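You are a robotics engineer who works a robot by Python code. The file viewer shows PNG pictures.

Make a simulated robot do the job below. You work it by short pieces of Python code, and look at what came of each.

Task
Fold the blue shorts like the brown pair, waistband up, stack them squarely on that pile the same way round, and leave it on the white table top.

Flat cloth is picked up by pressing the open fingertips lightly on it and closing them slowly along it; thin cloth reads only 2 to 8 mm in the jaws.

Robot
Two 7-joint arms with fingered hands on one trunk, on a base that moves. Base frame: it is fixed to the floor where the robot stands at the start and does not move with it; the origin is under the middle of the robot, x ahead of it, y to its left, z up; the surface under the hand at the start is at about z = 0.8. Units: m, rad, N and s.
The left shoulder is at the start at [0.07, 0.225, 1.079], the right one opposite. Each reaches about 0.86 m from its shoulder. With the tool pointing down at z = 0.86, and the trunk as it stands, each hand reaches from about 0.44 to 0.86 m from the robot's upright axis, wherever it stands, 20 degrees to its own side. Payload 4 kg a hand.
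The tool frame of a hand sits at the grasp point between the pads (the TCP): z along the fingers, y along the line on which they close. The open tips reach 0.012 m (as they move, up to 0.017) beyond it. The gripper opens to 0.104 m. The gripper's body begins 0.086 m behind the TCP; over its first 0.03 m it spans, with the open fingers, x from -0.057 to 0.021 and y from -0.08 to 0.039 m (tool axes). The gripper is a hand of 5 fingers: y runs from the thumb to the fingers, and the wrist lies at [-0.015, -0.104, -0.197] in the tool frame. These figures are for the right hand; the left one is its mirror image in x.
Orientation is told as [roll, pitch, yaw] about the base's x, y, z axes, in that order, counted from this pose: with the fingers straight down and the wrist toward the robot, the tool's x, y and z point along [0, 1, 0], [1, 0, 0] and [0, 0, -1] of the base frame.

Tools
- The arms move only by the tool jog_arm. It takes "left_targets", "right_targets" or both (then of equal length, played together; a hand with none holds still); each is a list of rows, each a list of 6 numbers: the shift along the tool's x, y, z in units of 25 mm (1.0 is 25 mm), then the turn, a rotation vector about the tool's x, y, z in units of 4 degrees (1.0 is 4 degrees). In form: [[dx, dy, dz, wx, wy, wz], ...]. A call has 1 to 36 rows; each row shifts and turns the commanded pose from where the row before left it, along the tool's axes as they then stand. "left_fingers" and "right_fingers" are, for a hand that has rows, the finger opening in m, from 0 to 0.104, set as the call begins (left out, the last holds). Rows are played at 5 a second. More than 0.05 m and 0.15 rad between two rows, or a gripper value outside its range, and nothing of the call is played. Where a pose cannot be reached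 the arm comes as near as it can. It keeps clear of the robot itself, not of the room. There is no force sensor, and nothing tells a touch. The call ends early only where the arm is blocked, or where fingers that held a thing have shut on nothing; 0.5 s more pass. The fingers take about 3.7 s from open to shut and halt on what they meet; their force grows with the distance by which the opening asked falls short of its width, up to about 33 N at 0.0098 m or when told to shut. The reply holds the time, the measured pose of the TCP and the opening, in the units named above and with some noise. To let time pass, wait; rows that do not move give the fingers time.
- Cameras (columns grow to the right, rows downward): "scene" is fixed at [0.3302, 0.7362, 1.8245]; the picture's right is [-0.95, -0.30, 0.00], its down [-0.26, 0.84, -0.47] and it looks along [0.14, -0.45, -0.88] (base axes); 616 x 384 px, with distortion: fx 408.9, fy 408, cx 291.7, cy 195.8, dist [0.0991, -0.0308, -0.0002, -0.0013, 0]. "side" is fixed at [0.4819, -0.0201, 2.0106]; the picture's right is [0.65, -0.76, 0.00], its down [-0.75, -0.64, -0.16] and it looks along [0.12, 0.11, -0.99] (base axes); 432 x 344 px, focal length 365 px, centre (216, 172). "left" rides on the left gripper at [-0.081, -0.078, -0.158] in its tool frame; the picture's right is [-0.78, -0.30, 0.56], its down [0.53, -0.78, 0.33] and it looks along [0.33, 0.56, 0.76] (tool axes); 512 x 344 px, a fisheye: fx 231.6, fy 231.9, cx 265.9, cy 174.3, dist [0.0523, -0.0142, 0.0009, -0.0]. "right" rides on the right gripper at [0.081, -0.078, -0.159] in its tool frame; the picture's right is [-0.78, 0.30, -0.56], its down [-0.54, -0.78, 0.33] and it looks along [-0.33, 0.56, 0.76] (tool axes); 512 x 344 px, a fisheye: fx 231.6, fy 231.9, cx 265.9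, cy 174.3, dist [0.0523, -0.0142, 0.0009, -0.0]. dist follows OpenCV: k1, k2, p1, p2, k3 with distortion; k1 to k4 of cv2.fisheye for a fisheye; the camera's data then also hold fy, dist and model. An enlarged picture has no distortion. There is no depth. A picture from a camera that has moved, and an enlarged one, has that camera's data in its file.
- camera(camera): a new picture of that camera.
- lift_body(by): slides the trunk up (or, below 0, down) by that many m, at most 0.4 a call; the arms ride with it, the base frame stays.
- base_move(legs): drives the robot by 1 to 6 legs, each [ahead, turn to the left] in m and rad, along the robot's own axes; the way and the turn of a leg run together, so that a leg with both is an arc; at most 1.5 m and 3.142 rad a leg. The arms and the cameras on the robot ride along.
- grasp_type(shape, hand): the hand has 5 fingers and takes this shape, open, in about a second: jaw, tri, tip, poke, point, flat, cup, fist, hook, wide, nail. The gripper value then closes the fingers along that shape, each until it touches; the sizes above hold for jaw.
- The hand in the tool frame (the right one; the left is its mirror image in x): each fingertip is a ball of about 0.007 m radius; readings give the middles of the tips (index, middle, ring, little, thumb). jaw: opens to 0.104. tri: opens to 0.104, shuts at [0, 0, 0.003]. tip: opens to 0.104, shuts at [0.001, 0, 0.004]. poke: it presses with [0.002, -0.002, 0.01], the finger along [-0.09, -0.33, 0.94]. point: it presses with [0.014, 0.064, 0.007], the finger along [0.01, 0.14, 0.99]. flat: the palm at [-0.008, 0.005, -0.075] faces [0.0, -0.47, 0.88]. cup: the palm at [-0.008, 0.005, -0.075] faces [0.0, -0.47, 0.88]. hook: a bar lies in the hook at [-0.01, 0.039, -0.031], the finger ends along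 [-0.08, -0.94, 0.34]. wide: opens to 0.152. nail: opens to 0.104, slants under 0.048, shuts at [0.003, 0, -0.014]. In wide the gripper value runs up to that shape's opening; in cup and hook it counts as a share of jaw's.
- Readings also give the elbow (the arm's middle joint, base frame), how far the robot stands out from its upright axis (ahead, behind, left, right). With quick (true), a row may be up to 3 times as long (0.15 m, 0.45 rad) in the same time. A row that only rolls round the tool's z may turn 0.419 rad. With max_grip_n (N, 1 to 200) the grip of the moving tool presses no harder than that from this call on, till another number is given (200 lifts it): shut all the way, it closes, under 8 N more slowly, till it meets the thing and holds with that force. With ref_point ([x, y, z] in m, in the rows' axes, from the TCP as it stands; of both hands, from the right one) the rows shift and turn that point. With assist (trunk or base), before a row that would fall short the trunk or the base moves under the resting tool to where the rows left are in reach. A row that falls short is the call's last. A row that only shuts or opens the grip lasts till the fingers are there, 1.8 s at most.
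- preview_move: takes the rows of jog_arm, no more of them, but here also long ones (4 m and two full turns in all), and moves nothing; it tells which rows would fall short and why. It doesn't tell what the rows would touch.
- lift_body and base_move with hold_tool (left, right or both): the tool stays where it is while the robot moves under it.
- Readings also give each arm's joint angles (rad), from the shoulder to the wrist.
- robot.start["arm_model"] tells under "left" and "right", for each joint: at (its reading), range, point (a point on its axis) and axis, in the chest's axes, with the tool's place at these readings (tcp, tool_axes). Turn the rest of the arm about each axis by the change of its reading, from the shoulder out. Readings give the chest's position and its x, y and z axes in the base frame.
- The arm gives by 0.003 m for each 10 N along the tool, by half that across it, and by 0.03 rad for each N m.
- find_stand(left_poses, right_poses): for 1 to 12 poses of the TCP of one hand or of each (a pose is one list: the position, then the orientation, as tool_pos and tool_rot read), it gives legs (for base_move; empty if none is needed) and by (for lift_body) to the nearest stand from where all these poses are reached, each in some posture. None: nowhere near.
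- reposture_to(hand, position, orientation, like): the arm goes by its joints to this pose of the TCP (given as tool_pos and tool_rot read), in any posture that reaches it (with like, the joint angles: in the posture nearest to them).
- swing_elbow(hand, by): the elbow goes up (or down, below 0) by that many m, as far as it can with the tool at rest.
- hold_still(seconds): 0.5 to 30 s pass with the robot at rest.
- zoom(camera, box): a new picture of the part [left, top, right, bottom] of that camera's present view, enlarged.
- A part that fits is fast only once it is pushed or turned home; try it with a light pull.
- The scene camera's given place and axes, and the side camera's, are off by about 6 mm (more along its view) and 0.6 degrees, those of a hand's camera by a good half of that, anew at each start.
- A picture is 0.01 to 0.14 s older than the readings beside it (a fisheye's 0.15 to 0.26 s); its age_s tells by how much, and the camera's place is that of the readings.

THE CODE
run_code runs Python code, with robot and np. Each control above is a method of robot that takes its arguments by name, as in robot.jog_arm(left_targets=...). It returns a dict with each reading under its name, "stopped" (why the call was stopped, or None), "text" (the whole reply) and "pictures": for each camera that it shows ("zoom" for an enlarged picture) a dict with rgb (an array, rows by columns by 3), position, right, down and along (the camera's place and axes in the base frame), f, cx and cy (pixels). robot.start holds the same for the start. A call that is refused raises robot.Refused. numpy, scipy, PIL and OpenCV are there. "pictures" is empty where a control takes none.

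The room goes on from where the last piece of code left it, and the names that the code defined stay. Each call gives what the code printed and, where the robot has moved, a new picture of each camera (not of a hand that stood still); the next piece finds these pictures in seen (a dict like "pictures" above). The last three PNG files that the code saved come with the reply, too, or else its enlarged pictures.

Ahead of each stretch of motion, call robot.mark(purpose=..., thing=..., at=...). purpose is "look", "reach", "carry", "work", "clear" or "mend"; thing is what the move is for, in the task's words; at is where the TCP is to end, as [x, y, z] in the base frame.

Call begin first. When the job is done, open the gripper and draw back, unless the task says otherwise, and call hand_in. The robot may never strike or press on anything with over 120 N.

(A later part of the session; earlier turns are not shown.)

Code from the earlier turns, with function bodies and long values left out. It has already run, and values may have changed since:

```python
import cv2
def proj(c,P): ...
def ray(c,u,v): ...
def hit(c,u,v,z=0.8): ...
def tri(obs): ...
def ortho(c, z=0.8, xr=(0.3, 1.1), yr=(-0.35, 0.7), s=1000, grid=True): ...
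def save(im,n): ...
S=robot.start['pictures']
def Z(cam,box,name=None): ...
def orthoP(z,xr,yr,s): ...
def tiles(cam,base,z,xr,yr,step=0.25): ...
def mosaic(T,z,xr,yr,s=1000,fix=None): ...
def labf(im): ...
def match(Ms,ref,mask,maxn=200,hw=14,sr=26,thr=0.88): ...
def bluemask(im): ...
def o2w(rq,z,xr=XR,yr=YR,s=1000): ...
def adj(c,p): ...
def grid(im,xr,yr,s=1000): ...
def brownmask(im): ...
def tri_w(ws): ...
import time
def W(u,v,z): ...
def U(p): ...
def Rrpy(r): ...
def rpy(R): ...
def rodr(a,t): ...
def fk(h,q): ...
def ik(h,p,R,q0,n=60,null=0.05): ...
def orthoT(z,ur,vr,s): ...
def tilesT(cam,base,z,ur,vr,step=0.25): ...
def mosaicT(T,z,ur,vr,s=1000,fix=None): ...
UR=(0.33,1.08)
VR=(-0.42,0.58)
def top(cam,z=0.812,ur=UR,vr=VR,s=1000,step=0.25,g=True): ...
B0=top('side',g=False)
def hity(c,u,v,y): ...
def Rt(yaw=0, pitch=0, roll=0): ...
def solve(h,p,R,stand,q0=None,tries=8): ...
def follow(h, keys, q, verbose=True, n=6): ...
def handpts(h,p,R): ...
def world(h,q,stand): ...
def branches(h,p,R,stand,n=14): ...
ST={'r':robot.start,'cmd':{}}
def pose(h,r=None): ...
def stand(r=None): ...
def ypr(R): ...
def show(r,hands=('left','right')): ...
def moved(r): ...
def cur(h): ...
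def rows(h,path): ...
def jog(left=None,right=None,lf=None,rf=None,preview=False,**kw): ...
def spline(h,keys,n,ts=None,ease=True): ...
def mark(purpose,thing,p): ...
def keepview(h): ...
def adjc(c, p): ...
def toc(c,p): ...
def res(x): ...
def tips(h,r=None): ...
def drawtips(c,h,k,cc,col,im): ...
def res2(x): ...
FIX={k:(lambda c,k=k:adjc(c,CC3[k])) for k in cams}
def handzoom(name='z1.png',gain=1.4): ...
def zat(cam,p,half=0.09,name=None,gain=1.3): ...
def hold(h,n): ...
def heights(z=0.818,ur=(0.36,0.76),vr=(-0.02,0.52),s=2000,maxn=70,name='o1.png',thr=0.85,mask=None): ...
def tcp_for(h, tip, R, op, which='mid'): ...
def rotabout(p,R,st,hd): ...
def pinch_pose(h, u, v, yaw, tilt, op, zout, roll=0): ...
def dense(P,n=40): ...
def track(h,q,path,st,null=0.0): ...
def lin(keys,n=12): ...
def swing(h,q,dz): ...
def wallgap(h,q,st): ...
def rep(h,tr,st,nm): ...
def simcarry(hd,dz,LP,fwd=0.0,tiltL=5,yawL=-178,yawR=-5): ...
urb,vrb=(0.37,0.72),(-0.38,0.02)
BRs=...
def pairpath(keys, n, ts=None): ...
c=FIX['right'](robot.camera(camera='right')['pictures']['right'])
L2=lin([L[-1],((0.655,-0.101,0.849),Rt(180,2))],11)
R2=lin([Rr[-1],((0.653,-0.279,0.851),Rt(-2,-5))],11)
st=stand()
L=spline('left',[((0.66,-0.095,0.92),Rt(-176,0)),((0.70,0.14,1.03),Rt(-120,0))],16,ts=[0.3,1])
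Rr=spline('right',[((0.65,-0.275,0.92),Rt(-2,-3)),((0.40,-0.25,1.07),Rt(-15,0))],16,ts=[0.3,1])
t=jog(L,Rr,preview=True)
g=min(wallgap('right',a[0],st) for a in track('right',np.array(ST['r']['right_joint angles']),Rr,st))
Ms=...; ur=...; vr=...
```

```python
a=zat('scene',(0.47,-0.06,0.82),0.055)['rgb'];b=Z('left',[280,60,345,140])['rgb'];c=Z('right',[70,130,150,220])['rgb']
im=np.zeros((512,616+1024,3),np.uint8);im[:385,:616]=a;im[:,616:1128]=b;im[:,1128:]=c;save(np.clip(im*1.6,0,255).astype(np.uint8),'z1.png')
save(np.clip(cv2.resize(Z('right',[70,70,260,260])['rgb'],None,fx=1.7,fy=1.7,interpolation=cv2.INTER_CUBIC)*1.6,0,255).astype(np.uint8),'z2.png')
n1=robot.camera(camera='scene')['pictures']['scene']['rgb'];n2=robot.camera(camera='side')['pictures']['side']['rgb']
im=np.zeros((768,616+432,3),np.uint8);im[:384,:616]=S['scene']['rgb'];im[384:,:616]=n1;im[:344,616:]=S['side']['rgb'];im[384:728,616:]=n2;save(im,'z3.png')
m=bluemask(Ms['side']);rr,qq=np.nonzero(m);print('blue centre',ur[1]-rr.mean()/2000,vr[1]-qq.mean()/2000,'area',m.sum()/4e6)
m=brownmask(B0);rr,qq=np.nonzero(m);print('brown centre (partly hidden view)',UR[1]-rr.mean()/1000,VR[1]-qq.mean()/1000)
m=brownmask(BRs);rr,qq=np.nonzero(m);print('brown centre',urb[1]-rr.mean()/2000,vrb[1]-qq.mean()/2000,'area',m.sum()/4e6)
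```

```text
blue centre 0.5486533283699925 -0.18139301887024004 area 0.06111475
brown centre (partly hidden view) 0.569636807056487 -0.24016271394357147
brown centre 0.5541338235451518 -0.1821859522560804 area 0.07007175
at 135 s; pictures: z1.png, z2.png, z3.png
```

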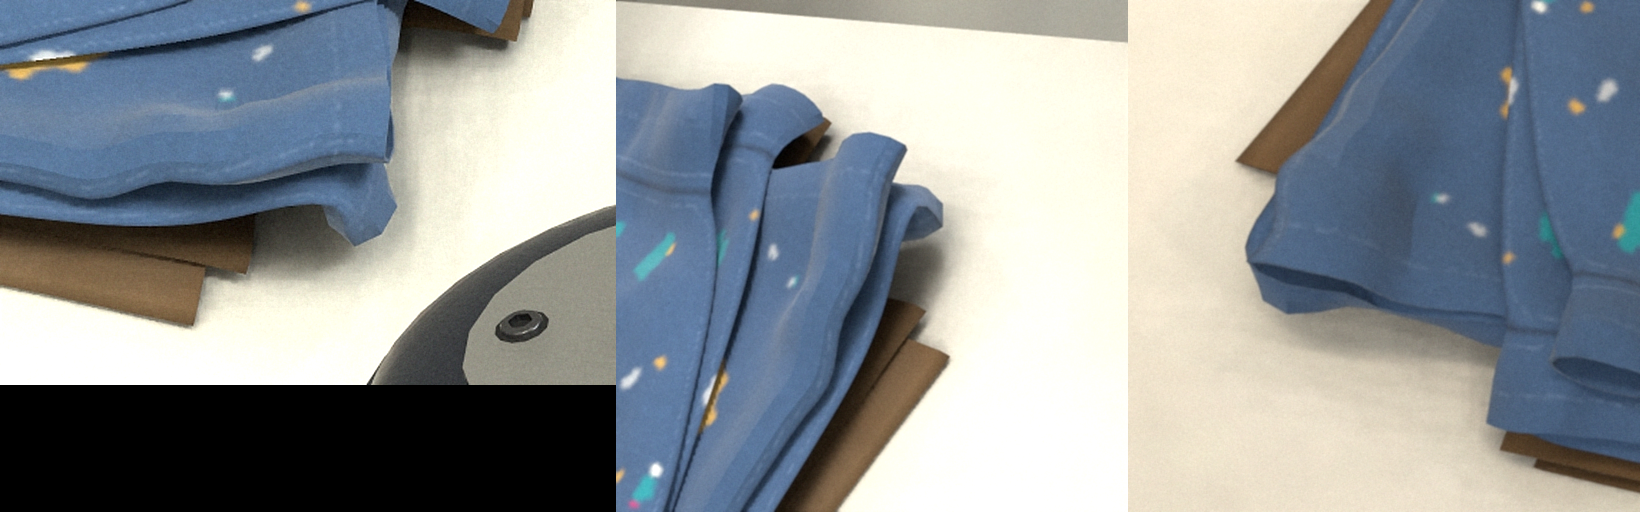

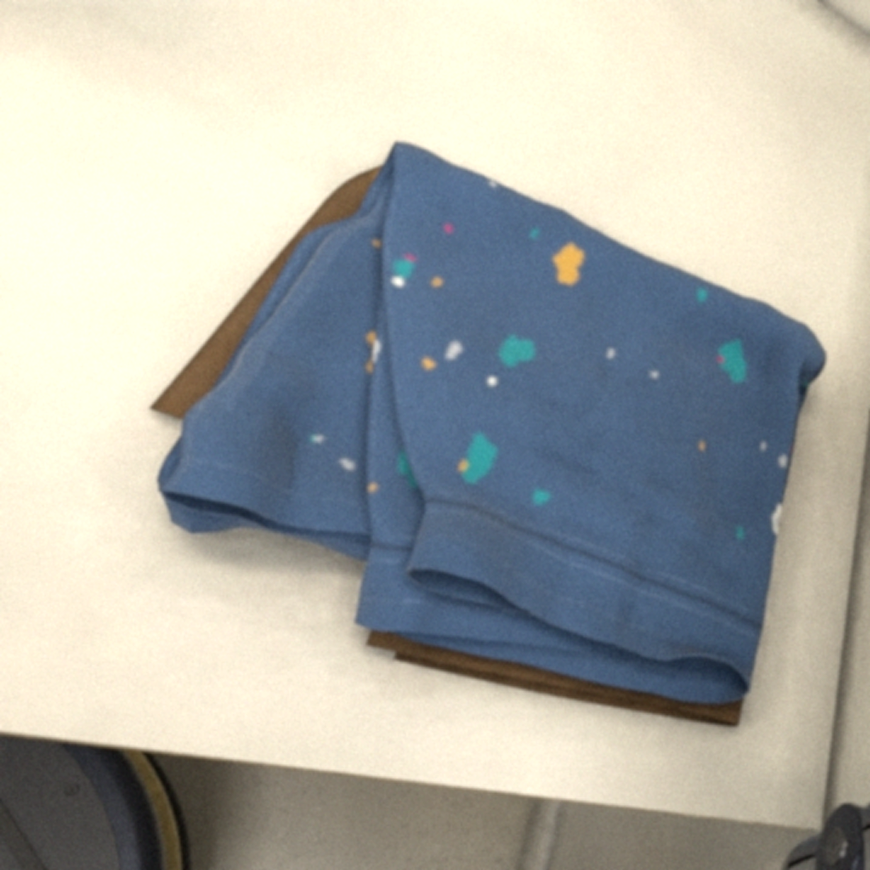

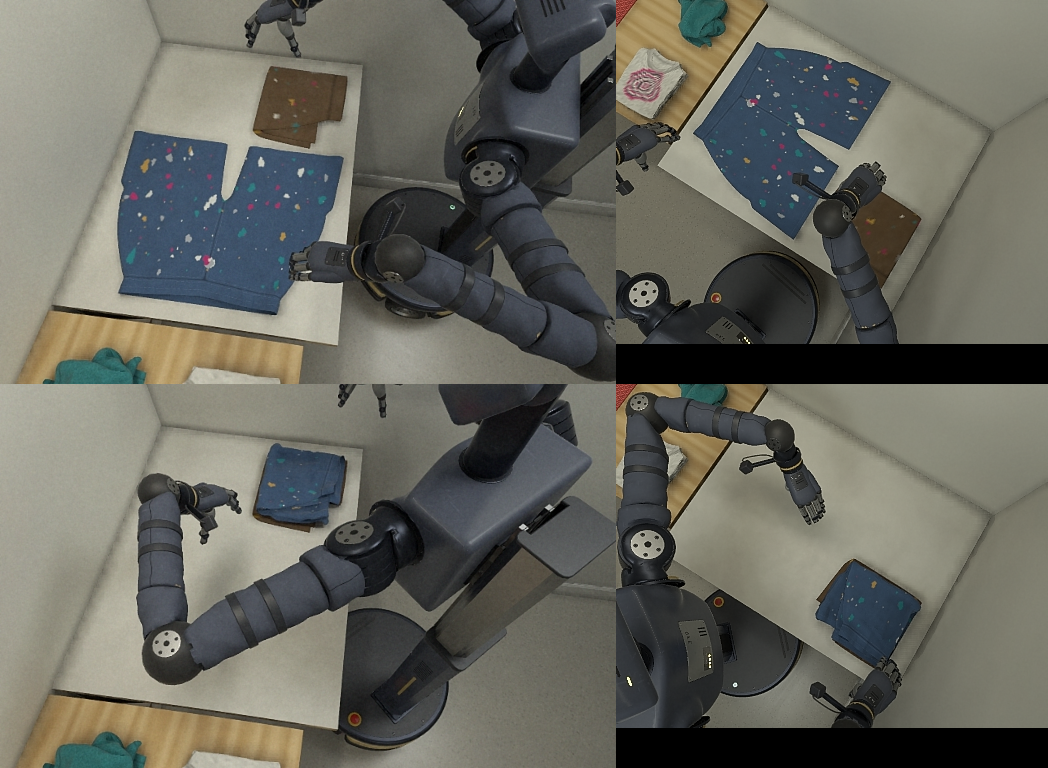

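Request:
hand_in()

```text
Handed in.
```

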